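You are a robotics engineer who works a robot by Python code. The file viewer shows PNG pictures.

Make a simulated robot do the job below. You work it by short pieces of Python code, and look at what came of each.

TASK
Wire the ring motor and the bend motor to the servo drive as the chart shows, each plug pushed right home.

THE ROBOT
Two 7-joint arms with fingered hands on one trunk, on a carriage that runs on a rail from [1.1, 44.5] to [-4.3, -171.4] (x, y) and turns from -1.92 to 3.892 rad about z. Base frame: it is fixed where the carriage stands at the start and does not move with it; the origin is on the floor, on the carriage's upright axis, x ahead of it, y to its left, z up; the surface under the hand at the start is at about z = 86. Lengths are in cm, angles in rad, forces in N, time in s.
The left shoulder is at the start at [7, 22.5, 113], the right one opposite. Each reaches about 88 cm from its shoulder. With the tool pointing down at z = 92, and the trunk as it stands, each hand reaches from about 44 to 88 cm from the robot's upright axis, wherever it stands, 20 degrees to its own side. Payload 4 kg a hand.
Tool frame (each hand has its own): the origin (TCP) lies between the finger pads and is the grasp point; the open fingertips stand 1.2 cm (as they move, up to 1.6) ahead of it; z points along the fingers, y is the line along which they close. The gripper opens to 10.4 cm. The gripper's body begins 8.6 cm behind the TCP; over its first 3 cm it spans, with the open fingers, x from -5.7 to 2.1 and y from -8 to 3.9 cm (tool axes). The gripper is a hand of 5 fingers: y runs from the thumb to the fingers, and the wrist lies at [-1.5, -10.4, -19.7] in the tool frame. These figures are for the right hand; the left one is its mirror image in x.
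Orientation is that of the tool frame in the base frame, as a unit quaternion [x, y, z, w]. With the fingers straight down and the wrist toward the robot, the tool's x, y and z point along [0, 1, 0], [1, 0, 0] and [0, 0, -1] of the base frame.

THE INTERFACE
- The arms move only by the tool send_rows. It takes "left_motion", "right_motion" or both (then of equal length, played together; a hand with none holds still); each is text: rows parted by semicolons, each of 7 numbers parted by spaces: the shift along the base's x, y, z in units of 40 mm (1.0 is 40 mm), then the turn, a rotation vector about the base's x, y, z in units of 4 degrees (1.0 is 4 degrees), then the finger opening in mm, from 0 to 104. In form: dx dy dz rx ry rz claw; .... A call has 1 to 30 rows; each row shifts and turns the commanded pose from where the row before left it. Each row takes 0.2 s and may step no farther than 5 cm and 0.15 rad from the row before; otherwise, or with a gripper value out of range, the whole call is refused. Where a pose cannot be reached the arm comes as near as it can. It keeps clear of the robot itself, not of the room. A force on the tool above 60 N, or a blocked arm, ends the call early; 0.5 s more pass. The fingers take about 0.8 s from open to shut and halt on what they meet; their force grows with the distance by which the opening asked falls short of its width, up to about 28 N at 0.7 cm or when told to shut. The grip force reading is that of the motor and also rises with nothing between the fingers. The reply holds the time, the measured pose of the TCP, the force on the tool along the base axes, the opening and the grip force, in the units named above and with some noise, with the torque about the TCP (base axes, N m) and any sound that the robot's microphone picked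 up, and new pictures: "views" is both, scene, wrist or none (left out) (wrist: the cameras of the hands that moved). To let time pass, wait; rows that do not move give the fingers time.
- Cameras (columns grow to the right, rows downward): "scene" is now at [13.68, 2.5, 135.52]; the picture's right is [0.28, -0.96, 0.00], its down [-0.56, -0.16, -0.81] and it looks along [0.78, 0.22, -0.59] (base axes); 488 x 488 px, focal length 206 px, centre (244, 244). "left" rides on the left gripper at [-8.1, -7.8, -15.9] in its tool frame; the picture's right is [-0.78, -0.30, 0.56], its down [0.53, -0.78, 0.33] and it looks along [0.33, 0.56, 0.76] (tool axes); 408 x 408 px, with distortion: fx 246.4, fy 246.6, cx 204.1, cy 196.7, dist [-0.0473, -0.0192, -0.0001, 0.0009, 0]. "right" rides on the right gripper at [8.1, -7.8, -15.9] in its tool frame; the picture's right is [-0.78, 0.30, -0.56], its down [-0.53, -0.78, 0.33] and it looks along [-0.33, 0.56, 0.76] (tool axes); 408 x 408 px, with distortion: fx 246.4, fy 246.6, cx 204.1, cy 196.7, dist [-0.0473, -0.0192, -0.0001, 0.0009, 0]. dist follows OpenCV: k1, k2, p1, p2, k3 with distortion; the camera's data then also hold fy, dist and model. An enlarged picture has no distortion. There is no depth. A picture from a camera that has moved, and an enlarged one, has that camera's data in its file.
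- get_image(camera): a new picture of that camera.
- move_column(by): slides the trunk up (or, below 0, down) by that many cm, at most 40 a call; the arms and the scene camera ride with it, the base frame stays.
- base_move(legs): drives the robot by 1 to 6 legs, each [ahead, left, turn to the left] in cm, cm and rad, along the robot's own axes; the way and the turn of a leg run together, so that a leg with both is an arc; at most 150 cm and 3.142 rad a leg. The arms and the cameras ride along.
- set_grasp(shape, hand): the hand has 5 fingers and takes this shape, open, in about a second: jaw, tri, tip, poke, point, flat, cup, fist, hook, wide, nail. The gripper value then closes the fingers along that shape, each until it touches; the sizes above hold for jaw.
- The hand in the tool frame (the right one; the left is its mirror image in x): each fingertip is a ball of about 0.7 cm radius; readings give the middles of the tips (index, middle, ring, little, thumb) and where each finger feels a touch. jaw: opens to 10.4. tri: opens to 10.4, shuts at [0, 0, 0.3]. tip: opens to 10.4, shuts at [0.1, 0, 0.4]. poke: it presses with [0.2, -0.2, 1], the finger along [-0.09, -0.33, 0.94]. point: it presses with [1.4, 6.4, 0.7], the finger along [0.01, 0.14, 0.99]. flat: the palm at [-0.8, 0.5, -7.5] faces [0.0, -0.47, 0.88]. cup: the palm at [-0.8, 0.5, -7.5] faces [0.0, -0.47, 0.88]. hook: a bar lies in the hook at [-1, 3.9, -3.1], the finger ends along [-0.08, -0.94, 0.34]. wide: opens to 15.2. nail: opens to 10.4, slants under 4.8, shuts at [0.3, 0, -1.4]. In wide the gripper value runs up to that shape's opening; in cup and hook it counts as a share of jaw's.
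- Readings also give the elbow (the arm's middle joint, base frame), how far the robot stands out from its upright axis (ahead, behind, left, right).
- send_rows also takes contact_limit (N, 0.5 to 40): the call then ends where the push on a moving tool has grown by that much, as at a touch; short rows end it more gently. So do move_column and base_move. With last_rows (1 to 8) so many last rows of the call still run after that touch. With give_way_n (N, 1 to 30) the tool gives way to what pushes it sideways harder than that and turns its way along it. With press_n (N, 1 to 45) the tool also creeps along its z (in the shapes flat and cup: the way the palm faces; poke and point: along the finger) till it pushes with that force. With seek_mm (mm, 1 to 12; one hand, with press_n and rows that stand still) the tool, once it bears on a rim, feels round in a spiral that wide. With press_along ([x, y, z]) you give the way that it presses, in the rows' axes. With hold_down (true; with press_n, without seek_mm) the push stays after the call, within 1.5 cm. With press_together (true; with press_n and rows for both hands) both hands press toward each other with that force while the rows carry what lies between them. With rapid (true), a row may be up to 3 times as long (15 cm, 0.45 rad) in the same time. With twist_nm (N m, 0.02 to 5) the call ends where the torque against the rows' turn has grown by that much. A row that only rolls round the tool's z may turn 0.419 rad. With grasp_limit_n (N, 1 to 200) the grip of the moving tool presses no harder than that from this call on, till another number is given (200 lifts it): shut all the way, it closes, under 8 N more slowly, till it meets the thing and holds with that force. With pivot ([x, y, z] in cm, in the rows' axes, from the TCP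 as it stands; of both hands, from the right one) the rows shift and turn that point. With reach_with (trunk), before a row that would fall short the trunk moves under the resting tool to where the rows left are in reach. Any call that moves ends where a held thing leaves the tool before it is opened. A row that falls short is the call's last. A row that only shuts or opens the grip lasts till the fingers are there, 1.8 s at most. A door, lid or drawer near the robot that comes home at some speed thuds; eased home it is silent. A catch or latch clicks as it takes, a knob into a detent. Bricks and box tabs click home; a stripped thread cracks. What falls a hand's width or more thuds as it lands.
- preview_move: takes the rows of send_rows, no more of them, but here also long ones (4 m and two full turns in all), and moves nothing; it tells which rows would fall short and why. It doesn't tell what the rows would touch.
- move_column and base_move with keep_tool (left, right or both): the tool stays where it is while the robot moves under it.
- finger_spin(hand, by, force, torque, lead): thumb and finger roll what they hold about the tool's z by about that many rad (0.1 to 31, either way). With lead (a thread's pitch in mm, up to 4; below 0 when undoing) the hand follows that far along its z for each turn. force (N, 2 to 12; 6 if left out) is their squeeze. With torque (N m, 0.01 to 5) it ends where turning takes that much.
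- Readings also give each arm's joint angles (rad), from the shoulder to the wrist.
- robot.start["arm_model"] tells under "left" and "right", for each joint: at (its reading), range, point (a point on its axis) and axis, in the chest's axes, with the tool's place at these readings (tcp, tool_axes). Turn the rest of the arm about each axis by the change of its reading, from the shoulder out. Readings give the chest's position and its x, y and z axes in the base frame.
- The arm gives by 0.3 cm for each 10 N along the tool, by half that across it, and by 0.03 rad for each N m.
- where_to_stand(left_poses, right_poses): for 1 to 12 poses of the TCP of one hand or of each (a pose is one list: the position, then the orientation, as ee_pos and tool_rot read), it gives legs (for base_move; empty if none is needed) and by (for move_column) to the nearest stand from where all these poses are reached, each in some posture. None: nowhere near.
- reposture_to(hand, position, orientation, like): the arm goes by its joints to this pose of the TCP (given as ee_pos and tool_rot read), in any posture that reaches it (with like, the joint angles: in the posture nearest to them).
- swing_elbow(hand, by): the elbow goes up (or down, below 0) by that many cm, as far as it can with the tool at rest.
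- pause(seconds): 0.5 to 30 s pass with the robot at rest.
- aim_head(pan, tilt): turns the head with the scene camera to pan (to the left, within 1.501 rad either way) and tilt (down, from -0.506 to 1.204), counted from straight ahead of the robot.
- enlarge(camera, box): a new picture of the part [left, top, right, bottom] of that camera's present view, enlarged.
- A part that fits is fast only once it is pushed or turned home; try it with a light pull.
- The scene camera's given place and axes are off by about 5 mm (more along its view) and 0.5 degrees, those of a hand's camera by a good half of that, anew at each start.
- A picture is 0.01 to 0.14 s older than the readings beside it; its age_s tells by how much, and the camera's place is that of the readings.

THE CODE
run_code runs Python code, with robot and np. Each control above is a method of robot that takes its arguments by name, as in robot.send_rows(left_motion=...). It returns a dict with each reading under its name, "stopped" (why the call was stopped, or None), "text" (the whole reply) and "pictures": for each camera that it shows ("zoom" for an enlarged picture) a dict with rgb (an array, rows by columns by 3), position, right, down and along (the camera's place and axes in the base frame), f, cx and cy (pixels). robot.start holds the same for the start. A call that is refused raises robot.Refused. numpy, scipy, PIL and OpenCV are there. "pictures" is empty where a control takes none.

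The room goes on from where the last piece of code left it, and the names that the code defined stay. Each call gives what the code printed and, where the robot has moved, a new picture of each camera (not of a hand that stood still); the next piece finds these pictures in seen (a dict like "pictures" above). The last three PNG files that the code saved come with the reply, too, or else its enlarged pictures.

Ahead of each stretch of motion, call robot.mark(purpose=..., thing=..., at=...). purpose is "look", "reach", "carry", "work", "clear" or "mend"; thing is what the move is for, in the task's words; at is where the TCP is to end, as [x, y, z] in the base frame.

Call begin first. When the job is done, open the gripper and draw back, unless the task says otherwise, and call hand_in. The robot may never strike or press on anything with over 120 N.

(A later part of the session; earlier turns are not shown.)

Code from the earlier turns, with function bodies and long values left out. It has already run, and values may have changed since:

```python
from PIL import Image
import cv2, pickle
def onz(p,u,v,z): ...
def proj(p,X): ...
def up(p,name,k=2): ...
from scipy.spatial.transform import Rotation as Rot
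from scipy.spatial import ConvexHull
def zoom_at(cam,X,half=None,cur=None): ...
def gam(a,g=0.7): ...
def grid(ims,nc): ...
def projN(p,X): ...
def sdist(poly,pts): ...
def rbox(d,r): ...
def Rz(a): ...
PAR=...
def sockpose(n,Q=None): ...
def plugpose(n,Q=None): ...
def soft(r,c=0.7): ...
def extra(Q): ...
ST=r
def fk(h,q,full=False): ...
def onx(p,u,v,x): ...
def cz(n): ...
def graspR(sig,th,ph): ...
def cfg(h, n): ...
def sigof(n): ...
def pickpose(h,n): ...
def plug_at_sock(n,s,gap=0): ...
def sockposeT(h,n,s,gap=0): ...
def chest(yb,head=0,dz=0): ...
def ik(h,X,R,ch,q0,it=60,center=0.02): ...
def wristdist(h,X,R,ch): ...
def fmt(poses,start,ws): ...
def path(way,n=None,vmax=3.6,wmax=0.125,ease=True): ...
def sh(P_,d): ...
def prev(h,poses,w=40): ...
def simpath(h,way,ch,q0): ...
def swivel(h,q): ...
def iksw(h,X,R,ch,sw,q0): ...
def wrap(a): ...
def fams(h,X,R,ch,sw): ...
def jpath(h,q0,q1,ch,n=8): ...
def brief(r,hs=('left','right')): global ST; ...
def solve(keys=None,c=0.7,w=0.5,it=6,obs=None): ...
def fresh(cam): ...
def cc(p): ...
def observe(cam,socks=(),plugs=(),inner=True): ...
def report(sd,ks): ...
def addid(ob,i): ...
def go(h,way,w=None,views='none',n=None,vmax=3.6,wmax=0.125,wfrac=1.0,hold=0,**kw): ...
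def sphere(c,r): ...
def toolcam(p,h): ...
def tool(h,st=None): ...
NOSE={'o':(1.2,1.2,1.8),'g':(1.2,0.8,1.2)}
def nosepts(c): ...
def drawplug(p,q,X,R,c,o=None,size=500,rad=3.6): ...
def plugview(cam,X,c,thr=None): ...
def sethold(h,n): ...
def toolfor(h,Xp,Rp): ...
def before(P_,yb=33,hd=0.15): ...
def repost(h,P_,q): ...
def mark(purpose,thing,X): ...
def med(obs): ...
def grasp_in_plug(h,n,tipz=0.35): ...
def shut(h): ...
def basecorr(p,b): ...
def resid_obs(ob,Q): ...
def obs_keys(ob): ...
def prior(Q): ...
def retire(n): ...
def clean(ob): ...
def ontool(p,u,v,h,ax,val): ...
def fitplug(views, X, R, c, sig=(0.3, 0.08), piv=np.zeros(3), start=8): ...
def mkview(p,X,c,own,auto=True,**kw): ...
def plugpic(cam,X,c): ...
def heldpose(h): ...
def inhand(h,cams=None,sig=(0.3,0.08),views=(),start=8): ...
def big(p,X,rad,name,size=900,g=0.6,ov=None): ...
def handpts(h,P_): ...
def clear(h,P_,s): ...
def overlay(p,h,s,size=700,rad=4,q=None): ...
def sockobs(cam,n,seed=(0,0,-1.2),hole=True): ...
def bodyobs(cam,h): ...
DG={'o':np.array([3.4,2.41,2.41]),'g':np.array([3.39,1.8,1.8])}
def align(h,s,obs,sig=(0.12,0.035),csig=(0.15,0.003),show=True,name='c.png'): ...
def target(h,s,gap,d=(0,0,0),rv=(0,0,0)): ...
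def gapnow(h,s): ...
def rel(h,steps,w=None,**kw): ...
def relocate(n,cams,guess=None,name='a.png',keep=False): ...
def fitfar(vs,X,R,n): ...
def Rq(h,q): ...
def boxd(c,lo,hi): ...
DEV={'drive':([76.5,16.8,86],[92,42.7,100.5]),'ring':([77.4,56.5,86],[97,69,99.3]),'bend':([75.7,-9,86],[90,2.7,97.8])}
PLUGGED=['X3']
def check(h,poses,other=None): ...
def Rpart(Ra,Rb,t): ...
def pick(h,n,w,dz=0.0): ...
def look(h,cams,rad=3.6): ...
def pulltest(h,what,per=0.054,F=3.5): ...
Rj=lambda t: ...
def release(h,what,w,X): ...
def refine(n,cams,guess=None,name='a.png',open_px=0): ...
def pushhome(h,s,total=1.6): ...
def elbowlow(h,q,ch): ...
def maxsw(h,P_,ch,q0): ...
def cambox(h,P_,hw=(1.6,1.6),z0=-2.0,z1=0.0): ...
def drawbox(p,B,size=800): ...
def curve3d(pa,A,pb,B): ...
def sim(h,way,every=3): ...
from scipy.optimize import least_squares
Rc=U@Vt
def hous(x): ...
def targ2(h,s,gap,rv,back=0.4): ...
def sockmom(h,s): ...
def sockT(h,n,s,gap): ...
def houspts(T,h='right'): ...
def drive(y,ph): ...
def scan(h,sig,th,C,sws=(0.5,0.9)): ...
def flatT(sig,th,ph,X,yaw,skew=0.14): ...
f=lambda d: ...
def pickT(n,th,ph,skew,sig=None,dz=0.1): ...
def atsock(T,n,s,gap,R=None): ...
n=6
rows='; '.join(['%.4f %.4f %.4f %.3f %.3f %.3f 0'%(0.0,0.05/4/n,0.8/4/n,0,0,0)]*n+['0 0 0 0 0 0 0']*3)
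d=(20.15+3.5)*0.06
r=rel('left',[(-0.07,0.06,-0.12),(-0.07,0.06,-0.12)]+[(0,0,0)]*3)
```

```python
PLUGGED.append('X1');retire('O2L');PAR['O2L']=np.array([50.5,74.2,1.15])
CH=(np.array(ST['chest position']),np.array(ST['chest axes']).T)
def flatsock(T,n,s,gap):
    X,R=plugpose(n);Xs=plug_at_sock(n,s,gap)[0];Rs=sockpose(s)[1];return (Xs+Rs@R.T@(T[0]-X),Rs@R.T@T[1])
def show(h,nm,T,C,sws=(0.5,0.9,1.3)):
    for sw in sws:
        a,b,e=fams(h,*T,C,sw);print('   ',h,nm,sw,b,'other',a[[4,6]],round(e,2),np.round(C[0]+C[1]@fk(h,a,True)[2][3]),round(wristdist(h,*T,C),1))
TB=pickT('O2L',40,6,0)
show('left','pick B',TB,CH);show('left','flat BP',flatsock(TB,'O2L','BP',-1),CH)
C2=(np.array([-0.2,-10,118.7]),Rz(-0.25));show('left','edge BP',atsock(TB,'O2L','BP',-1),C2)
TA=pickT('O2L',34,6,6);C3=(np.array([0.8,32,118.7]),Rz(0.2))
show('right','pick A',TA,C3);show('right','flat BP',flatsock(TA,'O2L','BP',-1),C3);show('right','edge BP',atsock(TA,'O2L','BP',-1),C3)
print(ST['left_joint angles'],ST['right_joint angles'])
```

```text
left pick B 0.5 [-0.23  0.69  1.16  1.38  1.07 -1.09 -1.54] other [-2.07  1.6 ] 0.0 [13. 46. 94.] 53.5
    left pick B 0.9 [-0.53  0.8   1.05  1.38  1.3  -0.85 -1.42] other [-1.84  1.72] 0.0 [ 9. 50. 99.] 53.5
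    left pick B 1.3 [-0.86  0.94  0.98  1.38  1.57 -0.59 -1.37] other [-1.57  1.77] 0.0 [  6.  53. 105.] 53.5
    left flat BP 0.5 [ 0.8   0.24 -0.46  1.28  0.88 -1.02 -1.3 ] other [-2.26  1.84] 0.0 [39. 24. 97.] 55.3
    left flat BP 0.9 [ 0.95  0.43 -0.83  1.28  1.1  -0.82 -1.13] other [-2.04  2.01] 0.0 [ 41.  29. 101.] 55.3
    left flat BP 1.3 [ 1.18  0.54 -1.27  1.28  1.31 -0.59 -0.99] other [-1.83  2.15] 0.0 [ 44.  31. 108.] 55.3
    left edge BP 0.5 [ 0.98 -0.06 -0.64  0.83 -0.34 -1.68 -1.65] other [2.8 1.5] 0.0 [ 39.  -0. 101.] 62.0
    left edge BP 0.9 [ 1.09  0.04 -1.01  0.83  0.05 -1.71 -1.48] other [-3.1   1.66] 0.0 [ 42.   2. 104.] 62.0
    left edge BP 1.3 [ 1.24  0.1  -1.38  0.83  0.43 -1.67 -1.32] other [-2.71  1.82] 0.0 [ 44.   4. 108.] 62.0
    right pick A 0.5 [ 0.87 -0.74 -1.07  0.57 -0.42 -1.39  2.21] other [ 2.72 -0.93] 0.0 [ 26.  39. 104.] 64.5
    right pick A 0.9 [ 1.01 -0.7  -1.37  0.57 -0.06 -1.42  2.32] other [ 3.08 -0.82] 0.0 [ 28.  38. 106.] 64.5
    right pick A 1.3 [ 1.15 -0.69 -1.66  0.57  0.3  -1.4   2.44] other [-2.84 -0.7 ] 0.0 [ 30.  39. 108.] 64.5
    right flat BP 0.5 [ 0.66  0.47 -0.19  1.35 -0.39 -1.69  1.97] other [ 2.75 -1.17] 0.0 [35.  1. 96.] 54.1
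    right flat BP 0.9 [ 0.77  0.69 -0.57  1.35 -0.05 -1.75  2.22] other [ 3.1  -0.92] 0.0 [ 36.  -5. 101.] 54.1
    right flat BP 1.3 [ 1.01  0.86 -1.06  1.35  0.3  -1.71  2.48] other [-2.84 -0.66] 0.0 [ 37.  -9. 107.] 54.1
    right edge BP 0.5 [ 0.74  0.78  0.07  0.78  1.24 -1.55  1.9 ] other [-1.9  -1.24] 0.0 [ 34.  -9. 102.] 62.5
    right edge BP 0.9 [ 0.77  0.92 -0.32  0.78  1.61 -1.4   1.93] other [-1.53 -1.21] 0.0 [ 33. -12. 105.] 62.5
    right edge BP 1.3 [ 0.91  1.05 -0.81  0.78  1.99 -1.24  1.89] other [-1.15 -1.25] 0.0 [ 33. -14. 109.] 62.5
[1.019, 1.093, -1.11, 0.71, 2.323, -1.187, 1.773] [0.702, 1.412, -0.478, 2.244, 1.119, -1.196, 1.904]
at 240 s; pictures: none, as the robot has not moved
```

```python
def fkw(h,q):
    x,R=fk(h,q);return CH[0]+CH[1]@x,CH[1]@R
Xt,Rt=tool('left');qn=np.array(ST['left_joint angles'])
Ta=(np.array([67.,45,99]),Rt);qa,e,_=ik('left',*Ta,CH,qn,it=40,center=0.002);print(qa,e)
Tb=sh(TB,[0,0,9]);qb=fams('left',*Tb,CH,0.8)[1];print(qb)
print('angle',Rot.from_matrix(Tb[1]@Rt.T).as_rotvec(),Rot.from_matrix(Tb[1]@Rt.T).magnitude())
for f in np.linspace(0,1,9):
    q=qa+(qb-qa)*f;X,R=fkw('left',q);print(round(f,2),np.round(X),np.round(Rot.from_matrix(R@Rt.T).as_rotvec(),2),'z',R[:,2],'elbow',np.round(elbowlow('left',q,CH)[0]),'wrist',np.round(X+R@[1.5,-10.44,-19.7]))
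```

```text
[ 0.86  1.48 -1.01  1.11  2.45 -1.18  1.84] 1.1313548577666768e-14
[-0.54  0.88  1.21  1.47  1.24 -1.05 -1.29]
angle [-1.89  0.8   2.13] 2.9562926579701596
0.0 [67. 45. 99.] [0. 0. 0.] z [ 0.56 -0.83 -0.07] elbow [ 25.  54. 116.] wrist [ 56.  60. 111.]
0.12 [67. 40. 99.] [ 0.19 -0.34 -0.33] z [ 0.28 -0.95 -0.1 ] elbow [ 26.  54. 114.] wrist [ 58.  57. 111.]
0.25 [67. 38. 99.] [ 0.38 -0.68 -0.62] z [ 0.05 -0.97 -0.22] elbow [ 26.  53. 111.] wrist [ 58.  55. 110.]
0.38 [66. 38. 98.] [ 0.61 -1.   -0.87] z [-0.06 -0.91 -0.41] elbow [ 26.  52. 109.] wrist [ 58.  54. 110.]
0.5 [65. 40. 96.] [ 0.89 -1.26 -1.08] z [-0.05 -0.77 -0.64] elbow [ 24.  52. 106.] wrist [ 56.  55. 110.]
0.62 [64. 45. 95.] [ 1.23 -1.43 -1.3 ] z [ 0.07 -0.55 -0.83] elbow [ 22.  52. 104.] wrist [ 53.  58. 109.]
0.75 [62. 53. 94.] [ 1.6  -1.44 -1.57] z [ 0.23 -0.24 -0.94] elbow [ 18.  52. 102.] wrist [ 48.  61. 109.]
0.88 [58. 63. 94.] [ 1.93 -1.28 -1.92] z [ 0.35  0.14 -0.93] elbow [ 14.  52. 101.] wrist [ 42.  65. 110.]
1.0 [50. 74. 97.] [-1.89  0.8   2.13] z [ 0.36  0.54 -0.76] elbow [ 10.  52. 101.] wrist [ 34.  69. 112.]
at 240 s; pictures: none, as the robot has not moved
```

```python
Ta=(np.array([67.,44.5,101]),Rt);qa,e,_=ik('left',*Ta,CH,qn,it=40,center=0.002)
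Tb=sh(TB,[0,0,9]);qb=fams('left',*Tb,CH,0.9)[1]
mid=[sh(fkw('left',qa+(qb-qa)*f),[0,0,5*np.sin(np.pi*f)]) for f in(0.1,0.25,0.4,0.55,0.7,0.85)]
w0=[(Xt+[-2.6,3.0,0],Rt),(Xt+[-5.5,4.6,3.5],Rt)]
way=w0+mid+[Tb]
ps=path([tool('left')]+way,wmax=0.135);print(len(ps));check('left',ps[2:]);sim('left',way)
print('max y',max(handpts('left',T)[0][:,1].max() for T in ps),'housing',min(boxd(houspts(T,'left'),*map(np.array,DEV[k])).min() for T in ps[1:] for k in('ring','drive')))
prev('left',ps[:30],38)
```

```text
36
{'table': (1.7, 'row', 0, 'pt', 3), 'drive': (2.5, 'row', 0, 'pt', 12), 'ring': (4.3, 'row', 0, 'pt', 14), 'bend': (35.4, 'row', 9, 'pt', 0), 'X3': (14.0, 'row', 0, 'pt', 12), 'X3cab': (14.5, 'row', 14, 'pt', 0), 'X2': (7.7, 'row', 0, 'pt', 12), 'X2cab': (8.6, 'row', 0, 'pt', 12), 'RP': (7.1, 'row', 0, 'pt', 14), 'RPcab': (7.6, 'row', 0, 'pt', 14), 'RE': (7.0, 'row', 0, 'pt', 14), 'REcab': (5.3, 'row', 0, 'pt', 17), 'X4': (19.2, 'row', 9, 'pt', 0), 'X4cab': (19.2, 'row', 14, 'pt', 0), 'BE': (38.1, 'row', 10, 'pt', 0), 'BEcab': (38.2, 'row', 13, 'pt', 12), 'X1': (1.8, 'row', 0, 'pt', 12), 'X1cab': (2.6, 'row', 0, 'pt', 0)}
2 [73. 43. 91.] [ 0.9   1.18 -0.99  0.76  2.32 -1.22  1.74] 0.0 elbow [ 32.  49. 110.] wrist [ 62.  58. 103.]
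5 [69. 43. 98.] [ 0.81  1.39 -0.88  1.06  2.34 -1.2   1.72] 0.0 elbow [ 27.  53. 114.] wrist [ 58.  59. 110.]
8 [ 67.  40. 103.] [ 0.8   1.44 -0.8   1.21  2.28 -1.18  1.51] 0.0 elbow [ 26.  54. 116.] wrist [ 58.  57. 114.]
11 [ 67.  38. 104.] [ 0.78  1.42 -0.74  1.25  2.23 -1.15  1.22] 0.0 elbow [ 26.  54. 115.] wrist [ 58.  55. 115.]
14 [ 67.  38. 103.] [ 0.73  1.43 -0.68  1.27  2.2  -1.1   0.89] 0.0 elbow [ 26.  54. 115.] wrist [ 58.  54. 115.]
17 [ 66.  38. 103.] [ 0.64  1.46 -0.62  1.32  2.21 -1.    0.54] 0.0 elbow [ 25.  54. 116.] wrist [ 57.  54. 115.]
20 [ 65.  41. 101.] [ 0.52  1.55 -0.61  1.35  2.33 -0.85  0.12] 0.0 elbow [ 23.  55. 118.] wrist [ 55.  56. 115.]
23 [64. 46. 99.] [ 0.49  1.68 -0.76  1.39  2.52 -0.67 -0.36] 0.0 elbow [ 21.  56. 121.] wrist [ 52.  58. 114.]
26 [62. 52. 97.] [ 0.67  1.77 -1.06  1.42  2.67 -0.53 -0.84] 0.0 elbow [ 18.  56. 123.] wrist [ 48.  61. 113.]
29 [59. 60. 96.] [ 0.97  1.86 -1.41  1.44  2.68 -0.42 -1.23] 0.0 elbow [ 15.  56. 123.] wrist [ 43.  64. 112.]
32 [55. 67. 96.] [ 1.13  1.96 -1.56  1.46  2.46 -0.35 -1.36] 0.0 elbow [ 11.  56. 123.] wrist [ 39.  67. 112.]
35 [51. 72. 96.] [ 1.28  2.03 -1.67  1.47  2.28 -0.32 -1.44] 0.0 elbow [  8.  56. 122.] wrist [ 36.  68. 112.]
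37 [50. 74. 97.] [ 1.36  2.06 -1.71  1.47  2.19 -0.33 -1.45] 0.0 elbow [  7.  56. 121.] wrist [ 34.  69. 112.]
max y 74.46358311480279 housing 3.2466406129880028
left every row is in reach
left fingertips at the last pose, as now bent (base frame): [[58.2, 63.3, 96.2], [54.3, 63.7, 101.7], [54.5, 65.1, 102.8], [54.5, 66.2, 103.5], [55.5, 65.2, 96.1]]
at 240 s; pictures: scene
```

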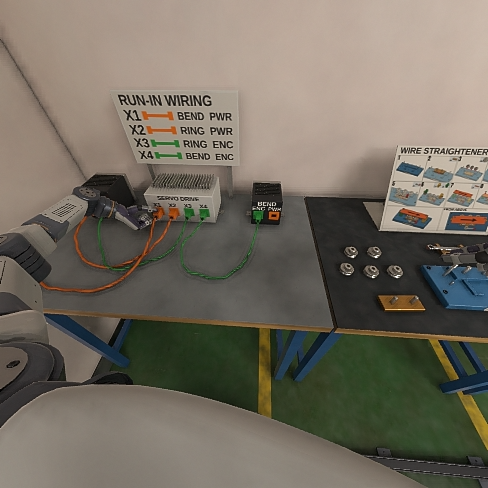

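```python
Ta=(np.array([66.5,43.5,103]),Rt);w0=[(Xt+[-2.6,3.0,0],Rt),(Xt+[-5.5,4.3,3.5],Rt),Ta]
q=qn.copy()
for P_ in path([tool('left')]+w0): q,e,el=ik('left',*P_,CH,q,it=12,center=0.004)
qa=q;Tb=sh(TB,[0,0,9]);qb=fams('left',*Tb,CH,1.05)[1];print(qa,qb)
ps=[fkw('left',qa+(qb-qa)*f) for f in np.linspace(0,1,31)];check('left',ps)
for T in ps[::4]: print(np.round(T[0]),'cam',np.round(T[0]+T[1]@[-8.1,-7.8,-15.9]),'lowest',round((handpts('left',T)[0][:,2]-handpts('left',T)[1]).min(),1))
print('housing',min(boxd(houspts(T,'left'),*map(np.array,DEV[k])).min() for T in ps for k in('ring','drive')))
check('left',path([tool('left')]+w0)[1:])
```

```text
[ 0.84  1.53 -0.91  1.21  2.4  -1.19  1.95] [-0.78  0.93  1.21  1.47  1.39 -0.88 -1.24]
{'table': (5.1, 'row', 24, 'pt', 12), 'drive': (6.8, 'row', 11, 'pt', 3), 'ring': (11.4, 'row', 18, 'pt', 8), 'bend': (35.0, 'row', 9, 'pt', 12), 'X3': (12.9, 'row', 10, 'pt', 0), 'X3cab': (12.0, 'row', 11, 'pt', 0), 'X2': (9.0, 'row', 12, 'pt', 0), 'X2cab': (7.5, 'row', 13, 'pt', 0), 'RP': (13.5, 'row', 22, 'pt', 9), 'RPcab': (8.3, 'row', 23, 'pt', 9), 'RE': (11.2, 'row', 18, 'pt', 11), 'REcab': (5.6, 'row', 24, 'pt', 0), 'X4': (17.7, 'row', 10, 'pt', 0), 'X4cab': (17.3, 'row', 10, 'pt', 0), 'BE': (37.2, 'row', 9, 'pt', 12), 'BEcab': (37.1, 'row', 10, 'pt', 12), 'X1': (7.6, 'row', 14, 'pt', 1), 'X1cab': (4.2, 'row', 16, 'pt', 0)}
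[ 67.  44. 103.] cam [ 65.  61. 111.] lowest 99.3
[ 67.  40. 102.] cam [ 68.  55. 114.] lowest 98.8
[ 66.  38. 101.] cam [ 67.  51. 115.] lowest 97.4
[66. 38. 99.] cam [ 63.  48. 115.] lowest 95.7
[65. 42. 96.] cam [ 58.  47. 114.] lowest 94.7
[63. 48. 94.] cam [ 52.  49. 110.] lowest 92.3
[59. 57. 93.] cam [ 46.  53. 106.] lowest 91.1
[54. 68. 94.] cam [ 39.  59. 103.] lowest 92.8
housing 15.447773787988615
{'table': (2.3, 'row', 0, 'pt', 3), 'drive': (3.2, 'row', 0, 'pt', 12), 'ring': (5.1, 'row', 0, 'pt', 14), 'bend': (39.4, 'row', 0, 'pt', 12), 'X3': (14.5, 'row', 0, 'pt', 12), 'X3cab': (15.0, 'row', 0, 'pt', 12), 'X2': (8.2, 'row', 0, 'pt', 12), 'X2cab': (9.0, 'row', 0, 'pt', 0), 'RP': (7.8, 'row', 0, 'pt', 14), 'RPcab': (8.1, 'row', 0, 'pt', 14), 'RE': (7.9, 'row', 0, 'pt', 14), 'REcab': (5.4, 'row', 0, 'pt', 17), 'X4': (20.4, 'row', 0, 'pt', 12), 'X4cab': (21.0, 'row', 0, 'pt', 12), 'BE': (41.4, 'row', 0, 'pt', 12), 'BEcab': (41.9, 'row', 0, 'pt', 12), 'X1': (2.5, 'row', 0, 'pt', 12), 'X1cab': (3.0, 'row', 0, 'pt', 0)}
at 240 s; pictures: none, as the robot has not moved
```

```python
mark('clear','let go of orange plug in X1',Ta[0])
r=rel('left',[(-0.15,0.1,-0.15),(-0.4,0.25,-0.1),(-0.4,0.5,0)],w=[24,34,39])
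Xt2,Rt=tool('left');w0=[(Xt+[-2.8,3.2,-0.1],Rt),(Xt+[-5.5,4.3,3.5],Rt),(Ta[0],Rt)]
r=go('left',w0,w=39)
fresh('scene');z=zoom_at('scene',sockpose('X1')[0],30);up(z,'a.png',2)
z=zoom_at('scene',np.array([50.5,74,87]),30);up(z,'b.png',2)
```

```text
t 240.6 stopped: None | robot [0.09, 2.66, -0.246] chest [0.1, 2.61, 118.65] out [64.6, 26.6, 73.6, 194.0]
  left pos [74.44, 40.08, 91.04] F [0.7, 0.4, -0.1] T [-0.01, 0.03, -0.01] w 3.76 grip 0.2 q [0.983, 1.122, -1.098, 0.737, 2.346, -1.185, 1.754] elbow [33.56, 48.04, 110.22]
    tips [0.0, 2.67, 0.37] [0.14, -2.78, 0.19]
  * left joints allow a turn about the tool's z of [2.443, -0.175]
t 242.4 stopped: None | robot [0.09, 2.66, -0.246] chest [0.11, 2.63, 118.83] out [56.2, 26.6, 74.6, 194.0]
  left pos [66.46, 43.18, 103.31] F [0.2, -0.4, -0.1] T [-0.03, -0.01, -0.02] w 3.85 grip 0.1 q [0.96, 1.524, -1.035, 1.216, 2.405, -1.194, 1.955] elbow [23.84, 54.65, 117.95]
    tips [0.0, 2.67, 0.37] [0.03, -2.85, 0.32]
  * left joints allow a turn about the tool's z of [1.047, -0.873]
  rows 6 err [-0.08 -0.18  0.2 ] [0.0, 0.001, -0.0]
at 242 s; pictures: scene, left, a.png, b.png
```

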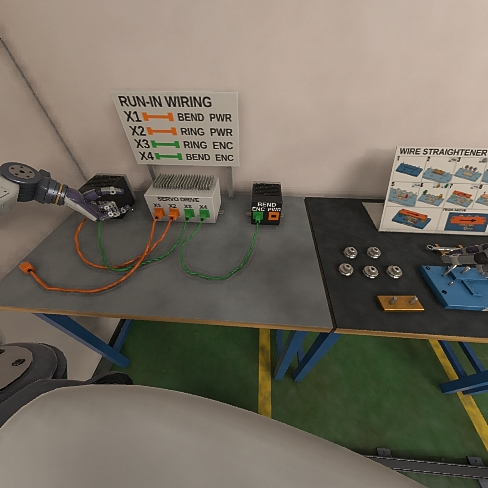

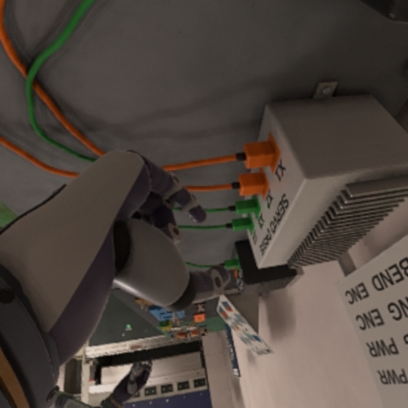

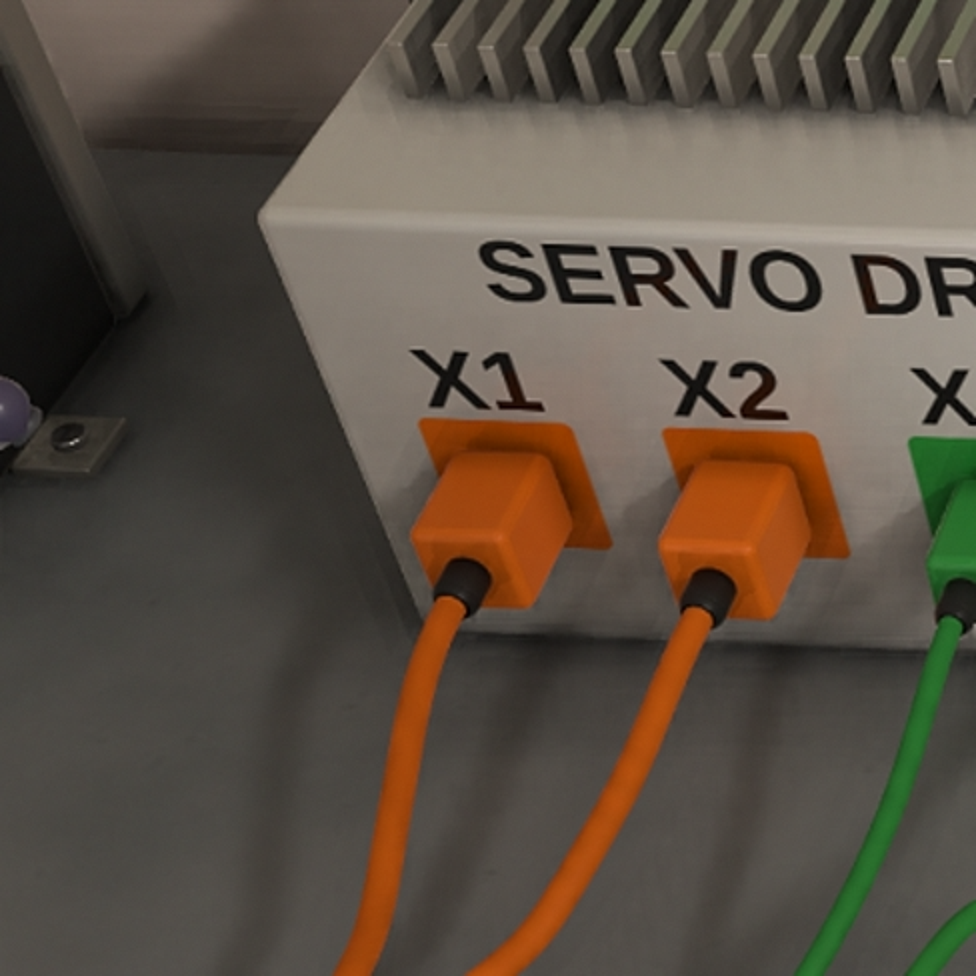

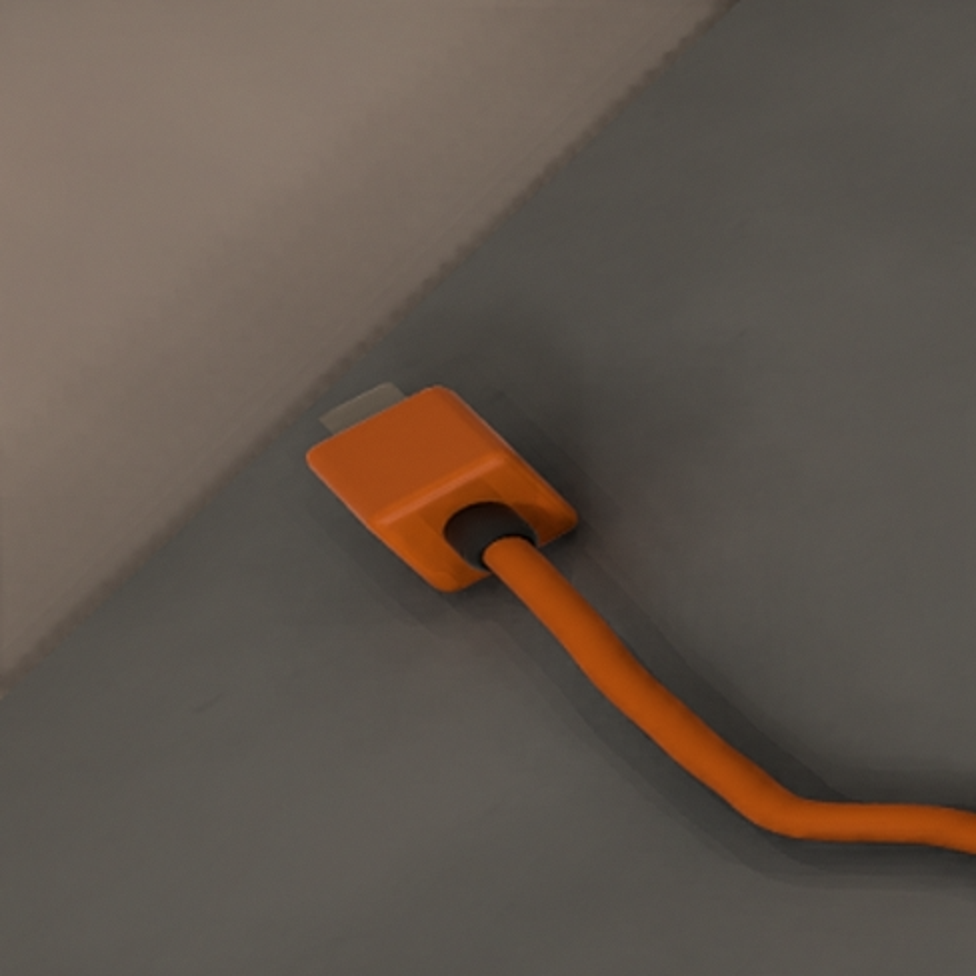

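```python
print(NOSE)
refine('O2L',['scene'],guess=[50.8,75.5,1.2],name='o2l.png')
def rolltest(n,cams):
    X,R=plugpose(n);ims=[]
    for cam in cams:
        p=plugpic(cam,X,'o');q=cc(p)
        r_=int(p['f']*4.2/np.linalg.norm(X-p['position']));u,v=map(int,proj(q,X+R[:,0]*0.8));k=600/(2*r_)
        for roll in(0,90):
            R2=R@Rot.from_euler('x',roll,degrees=True).as_matrix()
            im=np.ascontiguousarray(gam(np.array(Image.fromarray(p['rgb']).crop((u-r_,v-r_,u+r_,v+r_)).resize((600,600),Image.BICUBIC)),0.6))
            a=(projN(q,X+nosepts('o')@R2.T)-[u-r_,v-r_])*k;a=a[ConvexHull(a).vertices];cv2.polylines(im,[(a*16).astype(np.int32)],True,(0,255,255),1,cv2.LINE_AA,4);ims.append(im)
    Image.fromarray(grid(ims,2)).save('roll.png')
rolltest('O2L',['scene'])
```

```text
{'o': (1.2, 1.2, 1.8), 'g': (1.25, 0.85, 1.22)}
O2L [50.94 75.95  1.02] sd [0.21 0.09] 1.9356030264463437 inl 0.21 slack [0. 0.]
at 242 s; pictures: o2l.png, roll.png
```

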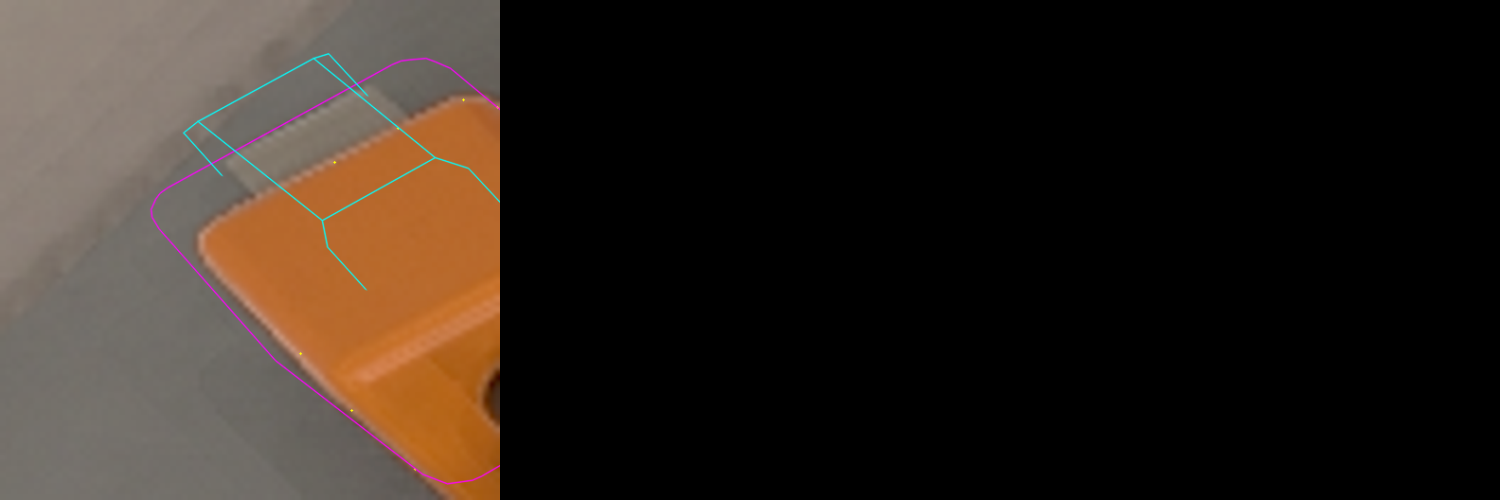

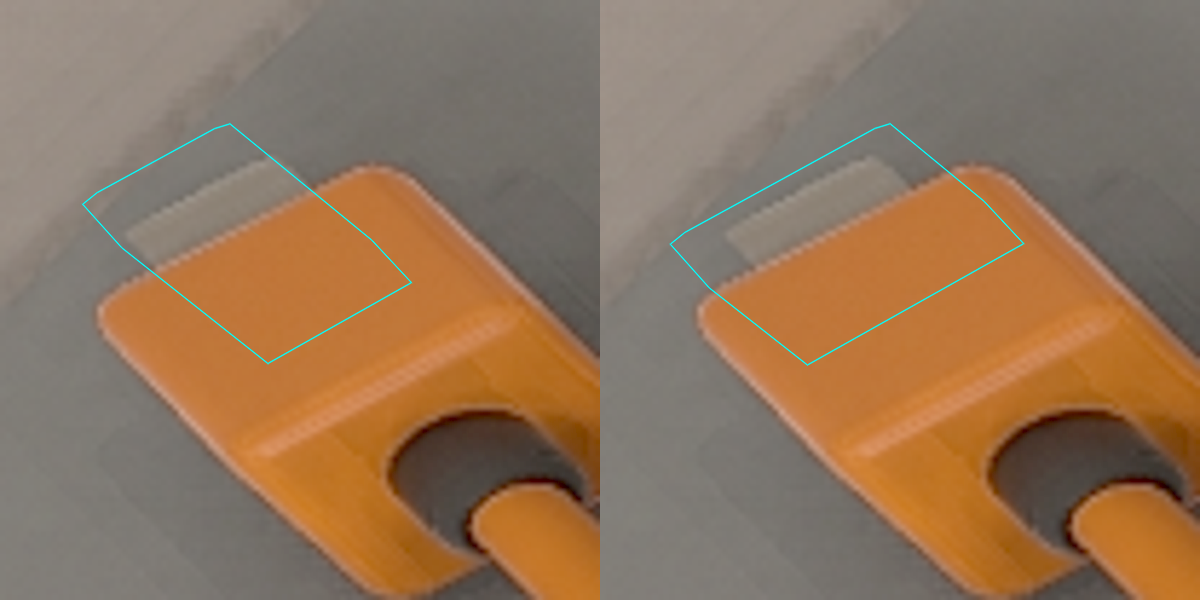

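```python
q=cc(z);bp=np.array([(322,441),(370,415),(420,391),(457,399),(510,452),(568,507),(568,531),(462,587),(430,575),(380,527),(317,470)])/2;npts=np.array([(324,417),(350,402),(383,385),(398,390),(327,430)])/2
def f(x):
    PAR['O2L']=x;X,R=plugpose('O2L');return np.r_[sdist(projN(q,X+rbox(DG['o'],.3)@R.T),bp),sdist(projN(q,X+nosepts('o')@R.T),npts)]
s=least_squares(f,[50.6,74.5,1.1]);print(s.x,np.round(s.fun,1));PAR['O2L']=s.x
CH=(np.array(r['chest position']),np.array(r['chest axes']).T)
for th,ph,sk_ in[(40,8,0),(40,6,6),(44,6,6)]:
    TB=pickT('O2L',th,ph,sk_);print(th,ph,sk_);T2=atsock(TB,'O2L','BP',-0.6);check('left',[T2]);c,r_=handpts('left',T2);print(np.round(np.c_[c,r_],1).tolist())
    c,r_=handpts('left',TB);X,R=plugpose('O2L');print(np.round(c[:,2]-r_-86,1))
TB=pickT('O2L',40,6,6);show('left','pick B',TB,CH,(0.9,))
for y0,ph in[(2.7,-0.5),(-4,-0.35),(-10,-0.25),(-13,-0.25),(-16,-0.1)]:
    C2=(np.array([1.1-0.025*(44.5-y0),y0,118.7]),Rz(ph));print(y0,ph);show('left','edge BP',atsock(TB,'O2L','BP',-1.8),C2,(0.9,));show('left','pick',TB,C2,(0.9,))
```

```text
[50.56 75.13  1.05] [ 0.8  0.2 -1.7 -0.9 -4.3 -4.4  1.8 -0.6 -0.7 -4.4 -2.6  0.4  0.6  0.2  1.  -0.6]
40 8 0
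{'table': (1.8, 'row', 0, 'pt', 2), 'drive': (22.2, 'row', 0, 'pt', 12), 'ring': (61.9, 'row', 0, 'pt', 12), 'bend': (0.4, 'row', 0, 'pt', 12), 'X3': (31.2, 'row', 0, 'pt', 12), 'X3cab': (31.7, 'row', 0, 'pt', 12), 'X2': (36.8, 'row', 0, 'pt', 12), 'X2cab': (37.7, 'row', 0, 'pt', 12), 'RP': (69.8, 'row', 0, 'pt', 12), 'RPcab': (70.6, 'row', 0, 'pt', 12), 'RE': (64.1, 'row', 0, 'pt', 12), 'REcab': (64.6, 'row', 0, 'pt', 12), 'X4': (25.2, 'row', 0, 'pt', 12), 'X4cab': (25.7, 'row', 0, 'pt', 12), 'BE': (4.2, 'row', 0, 'pt', 12), 'BEcab': (5.1, 'row', 0, 'pt', 12), 'X1': (42.8, 'row', 0, 'pt', 12), 'X1cab': (43.7, 'row', 0, 'pt', 12)}
[[74.2, -6.5, 89.7, 0.7], [72.7, -7.4, 89.0, 0.8], [70.6, -9.0, 88.6, 0.8], [67.4, -11.9, 89.2, 1.1], [72.0, -10.0, 89.2, 0.8], [72.5, -9.8, 91.6, 0.8], [68.8, -13.3, 89.2, 1.1], [73.3, -11.6, 90.0, 0.8], [70.4, -14.8, 89.6, 1.1], [74.5, -13.2, 90.9, 0.8], [73.7, -13.0, 92.9, 0.8], [72.0, -16.2, 90.4, 1.1], [74.4, -6.3, 92.5, 1.0], [73.2, -7.6, 93.8, 1.0], [57.1, -12.8, 102.0, 1.9]]
[ 0.7  1.7  3.2  6.   4.3  4.   7.3  5.8  8.8  7.4  7.3 10.1  0.3  1.6  6.3]
40 6 6
{'table': (2.0, 'row', 0, 'pt', 2), 'drive': (22.3, 'row', 0, 'pt', 12), 'ring': (61.9, 'row', 0, 'pt', 12), 'bend': (0.3, 'row', 0, 'pt', 12), 'X3': (31.2, 'row', 0, 'pt', 12), 'X3cab': (31.7, 'row', 0, 'pt', 12), 'X2': (36.9, 'row', 0, 'pt', 12), 'X2cab': (37.7, 'row', 0, 'pt', 12), 'RP': (69.9, 'row', 0, 'pt', 12), 'RPcab': (70.7, 'row', 0, 'pt', 12), 'RE': (64.2, 'row', 0, 'pt', 12), 'REcab': (64.7, 'row', 0, 'pt', 12), 'X4': (25.2, 'row', 0, 'pt', 12), 'X4cab': (25.7, 'row', 0, 'pt', 12), 'BE': (4.2, 'row', 0, 'pt', 12), 'BEcab': (5.1, 'row', 0, 'pt', 12), 'X1': (42.9, 'row', 0, 'pt', 12), 'X1cab': (43.7, 'row', 0, 'pt', 12)}
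[[74.1, -6.5, 89.7, 0.7], [72.5, -7.4, 89.1, 0.8], [70.4, -8.9, 88.8, 0.8], [67.2, -11.8, 89.6, 1.1], [71.8, -10.0, 89.3, 0.8], [72.5, -9.8, 91.6, 0.8], [68.7, -13.3, 89.4, 1.1], [73.2, -11.6, 89.9, 0.8], [70.3, -14.8, 89.7, 1.1], [74.5, -13.2, 90.6, 0.8], [73.9, -13.1, 92.8, 0.8], [71.9, -16.2, 90.3, 1.1], [74.5, -6.3, 92.5, 1.0], [73.4, -7.7, 93.9, 1.0], [58.0, -13.1, 103.2, 1.9]]
[ 0.7  1.6  3.2  5.9  4.2  4.   7.3  5.7  8.7  7.3  7.3 10.1  0.3  1.6  6.6]
44 6 6
{'table': (2.0, 'row', 0, 'pt', 2), 'drive': (22.3, 'row', 0, 'pt', 12), 'ring': (62.0, 'row', 0, 'pt', 12), 'bend': (0.3, 'row', 0, 'pt', 12), 'X3': (31.2, 'row', 0, 'pt', 12), 'X3cab': (31.7, 'row', 0, 'pt', 12), 'X2': (36.9, 'row', 0, 'pt', 12), 'X2cab': (37.7, 'row', 0, 'pt', 12), 'RP': (69.9, 'row', 0, 'pt', 12), 'RPcab': (70.7, 'row', 0, 'pt', 12), 'RE': (64.2, 'row', 0, 'pt', 12), 'REcab': (64.7, 'row', 0, 'pt', 12), 'X4': (25.2, 'row', 0, 'pt', 12), 'X4cab': (25.8, 'row', 0, 'pt', 12), 'BE': (4.3, 'row', 0, 'pt', 12), 'BEcab': (5.1, 'row', 0, 'pt', 12), 'X1': (42.9, 'row', 0, 'pt', 12), 'X1cab': (43.7, 'row', 0, 'pt', 12)}
[[74.1, -6.5, 89.7, 0.7], [72.4, -7.3, 89.1, 0.8], [70.3, -8.7, 88.8, 0.8], [66.9, -11.4, 89.6, 1.1], [71.6, -9.8, 89.4, 0.8], [72.3, -9.7, 91.7, 0.8], [68.2, -12.9, 89.5, 1.1], [72.8, -11.5, 90.0, 0.8], [69.7, -14.5, 89.7, 1.1], [74.0, -13.2, 90.7, 0.8], [73.4, -13.0, 92.8, 0.8], [71.3, -16.0, 90.4, 1.1], [74.5, -6.3, 92.5, 1.0], [73.4, -7.6, 93.9, 1.0], [57.6, -11.9, 103.2, 1.9]]
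[0.7 1.5 2.9 5.4 4.1 3.9 6.9 5.7 8.5 7.4 7.3 9.9 0.3 1.6 5.4]
    left pick B 0.9 [-0.51  0.88  1.06  1.18  1.58 -0.99 -1.81] other [-1.56  1.33] 0.0 [ 10.  51. 101.] 57.1
2.7 -0.5
    left edge BP 0.9 [ 1.2   0.01 -0.96  0.52  0.14 -1.71 -1.46] other [-3.    1.68] 0.0 [ 45.   3. 107.] 64.8
    left pick 0.9 [-0.78  0.72  1.46  1.07  1.67 -1.06 -1.95] other [-1.47  1.19] 0.0 [ 14.  48. 101.] 58.9
-4 -0.35
    left edge BP 0.9 [ 1.18 -0.03 -0.98  0.58  0.13 -1.69 -1.51] other [-3.01  1.63] 0.0 [ 43.   1. 107.] 64.4
    left pick 0.9 [-0.57  1.04  1.21  0.66  1.77 -1.09 -2.15] other [-1.37  0.99] 0.0 [ 17.  46. 105.] 63.7
-10 -0.25
    left edge BP 0.9 [ 1.15 -0.01 -0.99  0.67  0.12 -1.68 -1.57] other [-3.02  1.57] 0.0 [ 42.   0. 106.] 63.6
    left pick 0.9 [ 0.11  1.31  0.31  0.12  2.13 -1.11 -2.44] other [-1.01  0.7 ] 0.07 [ 23.  41. 111.] 68.6
-13 -0.25
    left edge BP 0.9 [ 1.11  0.09 -0.97  0.81  0.12 -1.72 -1.59] other [-3.02  1.55] 0.0 [ 42.   1. 105.] 62.2
    left pick 0.9 [ 0.09  1.31  0.43  0.12  2.03 -1.09 -2.44] other [-1.11  0.7 ] 0.15 [ 23.  38. 111.] 71.4
-16 -0.1
    left edge BP 0.9 [ 1.18 -0.1  -1.01  0.58  0.12 -1.57 -1.64] other [-3.03  1.5 ] 0.0 [ 40.  -3. 107.] 64.4
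    left pick 0.9 [ 0.68  1.24 -0.24  0.12  2.08 -1.02 -2.42] other [-1.06  0.72] 0.21 [ 21.  37. 111.] 73.7
at 242 s; pictures: none, as the robot has not moved
```

```python
TA=pickT('O2L',36,6,6);TBP=atsock(TA,'O2L','BP',-1.8)
for y0,ph in[(32,0.4),(32,0.5),(36,0.4),(38,0.35),(40,0.3),(36,0.5),(28,0.6)]:
    C=(np.array([1.1-0.025*(44.5-y0),y0,118.7]),Rz(ph));print(y0,ph)
    show('right','pick',TA,C,(0.7,1.1));show('right','BP',TBP,C,(0.9,))
TB=pickT('O2L',40,6,6);T2=atsock(TB,'O2L','BP',2.2);X,R=plug_at_sock('O2L','BP',2.2)
Rl=Rc*np.array([[-1],[1],[1]]);Rl[:,0]*=-1
for P in(X+R[:,0]*2.9,sockpose('BP')[0],X):
    d=(T2[1]@Rl).T@(P-(T2[0]+T2[1]@[-8.1,-7.8,-15.9]));print('left B cam px',204+246*d[:2]/d[2])
```

```text
32 0.4
    right pick 0.7 [ 0.94 -0.52 -1.16  0.75 -0.27 -1.61  2.38] other [ 2.87 -0.76] 0.0 [ 30.  40. 102.] 62.9
    right pick 1.1 [ 1.09 -0.48 -1.46  0.75  0.11 -1.62  2.53] other [-3.03 -0.61] 0.0 [ 33.  40. 105.] 62.9
    right BP 0.9 [-2.86  2.08 -2.93  0.92  1.6  -1.41  1.98] other [-1.54 -1.17] 0.0 [ 34. -11. 104.] 60.9
32 0.5
    right pick 0.7 [ 0.92 -0.38 -1.13  0.92 -0.27 -1.7   2.38] other [ 2.87 -0.76] 0.0 [ 33.  40. 101.] 61.0
    right pick 1.1 [ 1.09 -0.33 -1.43  0.92  0.11 -1.72  2.56] other [-3.03 -0.58] 0.0 [ 36.  40. 104.] 61.0
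    right BP 0.9 [-3.14  2.07 -2.62  0.95  1.6  -1.43  1.96] other [-1.54 -1.18] 0.0 [ 34. -10. 103.] 60.5
36 0.4
    right pick 0.7 [ 0.87 -0.37 -1.18  1.04 -0.28 -1.73  2.34] other [ 2.87 -0.8 ] 0.0 [33. 40. 99.] 59.2
    right pick 1.1 [ 1.06 -0.32 -1.47  1.04  0.1  -1.75  2.55] other [-3.04 -0.59] 0.0 [ 37.  40. 104.] 59.2
    right BP 0.9 [-2.74  2.04 -3.01  0.72  1.62 -1.46  1.84] other [-1.52 -1.31] 0.0 [ 35.  -7. 106.] 63.1
38 0.35
    right pick 0.7 [ 0.84 -0.36 -1.21  1.1  -0.28 -1.74  2.33] other [ 2.86 -0.82] 0.0 [33. 40. 98.] 58.3
    right pick 1.1 [ 1.05 -0.31 -1.49  1.1   0.1  -1.76  2.54] other [-3.04 -0.6 ] 0.0 [ 37.  40. 103.] 58.3
    right BP 0.9 [-2.48  2.06  3.03  0.55  1.63 -1.47  1.75] other [-1.51 -1.4 ] 0.0 [ 36.  -5. 107.] 64.6
40 0.3
    right pick 0.7 [ 0.82 -0.35 -1.24  1.16 -0.28 -1.75  2.31] other [ 2.86 -0.83] 0.0 [33. 40. 98.] 57.4
    right pick 1.1 [ 1.04 -0.31 -1.5   1.16  0.1  -1.77  2.53] other [-3.05 -0.61] 0.0 [ 37.  40. 103.] 57.4
    right BP 0.9 [-2.09  2.14  2.67  0.19  1.65 -1.49  1.56] other [-1.49 -1.58] 0.0 [ 39.  -1. 111.] 66.1
36 0.5
    right pick 0.7 [ 0.85 -0.25 -1.14  1.17 -0.28 -1.81  2.35] other [ 2.86 -0.8 ] 0.0 [35. 40. 98.] 57.3
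    right pick 1.1 [ 1.06 -0.19 -1.44  1.17  0.1  -1.83  2.58] other [-3.04 -0.56] 0.0 [ 39.  41. 103.] 57.3
    right BP 0.9 [-3.05  2.01 -2.68  0.75  1.62 -1.48  1.82] other [-1.52 -1.32] 0.0 [ 35.  -6. 105.] 62.9
28 0.6
    right pick 0.7 [ 0.97 -0.39 -1.07  0.77 -0.27 -1.66  2.41] other [ 2.87 -0.73] 0.0 [ 32.  40. 102.] 62.7
    right pick 1.1 [ 1.12 -0.34 -1.39  0.77  0.12 -1.67  2.57] other [-3.03 -0.58] 0.0 [ 35.  40. 105.] 62.7
    right BP 0.9 [ 2.87  2.14 -2.35  1.12  1.58 -1.41  2.05] other [-1.56 -1.09] 0.0 [ 33. -13. 102.] 58.0
left B cam px [203.62 274.4 ]
left B cam px [201.51 280.6 ]
left B cam px [210.59 253.95]
at 242 s; pictures: none, as the robot has not moved
```

```python
C3=(np.array([0.86,35,118.7]),Rz(0.48))
def after(P): return C3[0]+C3[1]@CH[1].T@(P-CH[0])
Xt,Rt=tool('left')
for Xw,f in[((64,-8,132),0),((62,-14,134),0),((60,-16,130),0)]:
    way=[(np.array([66,30,115.]),Rt),(np.array(Xw,float),Rt)]
    q=np.array(ST['left_joint angles'])
    for P_ in path([tool('left')]+way): q,e,el=ik('left',*P_,CH,q,it=12,center=0.004)
    W=P_[0]+P_[1]@[1.5,-10.44,-19.7];cam=P_[0]+P_[1]@[-8.1,-7.8,-15.9]
    print(Xw,q,round(e,2),'after: elbow',np.round(after(el)),'wrist',np.round(after(W)),'tcp',np.round(after(P_[0])),'cam',np.round(after(cam)))
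Xr,Rr=tool('right');print('right after',after(Xr),after(np.array(ST['right_elbow'])))
```

```text
(64, -8, 132) [ 2.61  0.46 -2.38  1.54  2.68 -0.65  3.  ] 0.18 after: elbow [  5.  78. 145.] wrist [ 37.  74. 144.] tcp [ 56.  70. 132.] cam [ 43.  82. 140.]
(62, -14, 134) [ 2.66  0.27 -2.42  1.46  2.85 -0.63  3.  ] 0.16 after: elbow [  8.  73. 147.] wrist [ 40.  68. 146.] tcp [ 58.  64. 134.] cam [ 45.  76. 142.]
(60, -16, 130) [ 2.67  0.22 -2.45  1.59  2.86 -0.48  3.  ] 1.23 after: elbow [  9.  71. 148.] wrist [ 40.  65. 142.] tcp [ 58.  61. 130.] cam [ 45.  74. 138.]
right after [ 60.72  31.78 107.88] [ 37.58  -8.87 114.91]
at 242 s; pictures: none, as the robot has not moved
```

```python
qa=np.array(ST['left_joint angles'])
def armpts(h,q,C):
    x,R,pts,ax=fk(h,q,True);X=C[0]+C[1]@x;R=C[1]@R;S,E,W=[C[0]+C[1]@pts[i] for i in(1,3,5)];s=1 if h=='left' else -1
    c,r_=handpts(h,(X,R));t=np.linspace(0,1,8)[:,None]
    P=np.vstack([S+(E-S)*t,E+(W-E)*t,W+(X+R@[0,-2,-9]-W)*t,c]);return P,np.r_[[7]*8,[6.5]*8,np.linspace(6.5,4,8),r_],(X,R),E,W
for qb in([1.9,0.3,-0.9,1.1,2.0,-1.0,1.6],[2.0,0.4,-1.0,1.2,2.2,-1.1,1.8],[2.0,0.3,-0.8,1.0,1.8,-1.1,1.6]):
    qb=np.array(qb);P,rr,T,E,W=armpts('left',qb,C3);print(qb,'after: tcp',np.round(T[0]),'elbow',np.round(E),'wrist',np.round(W),'max y',round((P[:,1]+rr).max(),1),'low z (hand)',round((P[16:,2]-rr[16:]).min(),1))
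    ps=[armpts('left',qa+(qb-qa)*f,CH) for f in np.linspace(0,1,21)];print('   now tcp',np.round(ps[-1][2][0]),'max x',round(max((p[0][:,0]+p[1]).max() for p in ps),1),[np.round(p[2][0]).tolist() for p in ps[::5]]);check('left',[p[2] for p in ps])
qq=cc(dict(fresh('scene'),cam='scene'));print('chart post foot',onz(qq,232,196,86))
```

```text
[ 1.9  0.3 -0.9  1.1  2.  -1.   1.6] after: tcp [ 54.  55. 154.] elbow [ 20.  80. 131.] wrist [ 41.  73. 154.] max y 87.0 low z (hand) 146.8
   now tcp [ 53. -18. 154.] max x 79.9 [[66.0, 43.0, 103.0], [74.0, 28.0, 112.0], [75.0, 11.0, 126.0], [68.0, -4.0, 141.0], [53.0, -18.0, 154.0]]
{'table': (13.6, 'row', 0, 'pt', 3), 'drive': (6.1, 'row', 3, 'pt', 2), 'ring': (14.0, 'row', 1, 'pt', 3), 'bend': (24.7, 'row', 7, 'pt', 0), 'X3': (15.0, 'row', 3, 'pt', 1), 'X3cab': (15.6, 'row', 3, 'pt', 1), 'X2': (12.2, 'row', 2, 'pt', 1), 'X2cab': (12.7, 'row', 2, 'pt', 1), 'RP': (18.7, 'row', 0, 'pt', 3), 'RPcab': (16.7, 'row', 0, 'pt', 3), 'RE': (15.3, 'row', 0, 'pt', 3), 'REcab': (12.1, 'row', 0, 'pt', 3), 'X4': (18.0, 'row', 4, 'pt', 1), 'X4cab': (18.7, 'row', 4, 'pt', 1), 'BE': (30.5, 'row', 7, 'pt', 0), 'BEcab': (31.3, 'row', 7, 'pt', 0), 'X1': (10.9, 'row', 2, 'pt', 2), 'X1cab': (10.4, 'row', 0, 'pt', 1)}
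[ 2.   0.4 -1.   1.2  2.2 -1.1  1.8] after: tcp [ 48.  54. 154.] elbow [ 17.  82. 133.] wrist [ 37.  73. 156.] max y 88.8 low z (hand) 147.3
   now tcp [ 48. -15. 155.] max x 78.9 [[66.0, 43.0, 103.0], [73.0, 27.0, 113.0], [72.0, 12.0, 128.0], [64.0, -3.0, 143.0], [48.0, -15.0, 155.0]]
{'table': (13.6, 'row', 0, 'pt', 3), 'drive': (7.1, 'row', 3, 'pt', 2), 'ring': (14.3, 'row', 1, 'pt', 3), 'bend': (25.9, 'row', 7, 'pt', 0), 'X3': (15.6, 'row', 3, 'pt', 1), 'X3cab': (16.0, 'row', 3, 'pt', 1), 'X2': (12.7, 'row', 2, 'pt', 1), 'X2cab': (13.1, 'row', 2, 'pt', 1), 'RP': (18.7, 'row', 0, 'pt', 3), 'RPcab': (16.7, 'row', 0, 'pt', 3), 'RE': (15.3, 'row', 0, 'pt', 3), 'REcab': (12.1, 'row', 0, 'pt', 3), 'X4': (18.7, 'row', 4, 'pt', 1), 'X4cab': (19.3, 'row', 4, 'pt', 1), 'BE': (31.6, 'row', 7, 'pt', 1), 'BEcab': (32.4, 'row', 7, 'pt', 1), 'X1': (11.2, 'row', 1, 'pt', 1), 'X1cab': (10.4, 'row', 0, 'pt', 1)}
[ 2.   0.3 -0.8  1.   1.8 -1.1  1.6] after: tcp [ 53.  60. 160.] elbow [ 19.  79. 134.] wrist [ 37.  75. 160.] max y 86.4 low z (hand) 153.2
   now tcp [ 55. -14. 160.] max x 79.5 [[66.0, 43.0, 103.0], [74.0, 29.0, 113.0], [76.0, 14.0, 129.0], [69.0, -1.0, 146.0], [55.0, -14.0, 160.0]]
{'table': (13.6, 'row', 0, 'pt', 3), 'drive': (6.5, 'row', 3, 'pt', 2), 'ring': (13.9, 'row', 1, 'pt', 3), 'bend': (27.5, 'row', 7, 'pt', 0), 'X3': (16.1, 'row', 2, 'pt', 0), 'X3cab': (16.6, 'row', 2, 'pt', 0), 'X2': (12.9, 'row', 2, 'pt', 1), 'X2cab': (13.3, 'row', 1, 'pt', 0), 'RP': (18.7, 'row', 0, 'pt', 3), 'RPcab': (16.7, 'row', 0, 'pt', 3), 'RE': (15.3, 'row', 0, 'pt', 3), 'REcab': (12.1, 'row', 0, 'pt', 3), 'X4': (19.5, 'row', 3, 'pt', 0), 'X4cab': (20.1, 'row', 3, 'pt', 0), 'BE': (33.2, 'row', 6, 'pt', 0), 'BEcab': (34.1, 'row', 6, 'pt', 0), 'X1': (11.2, 'row', 1, 'pt', 1), 'X1cab': (10.4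, 'row', 0, 'pt', 1)}
chart post foot [96.97 11.94 86.  ]
at 242 s; pictures: none, as the robot has not moved
```

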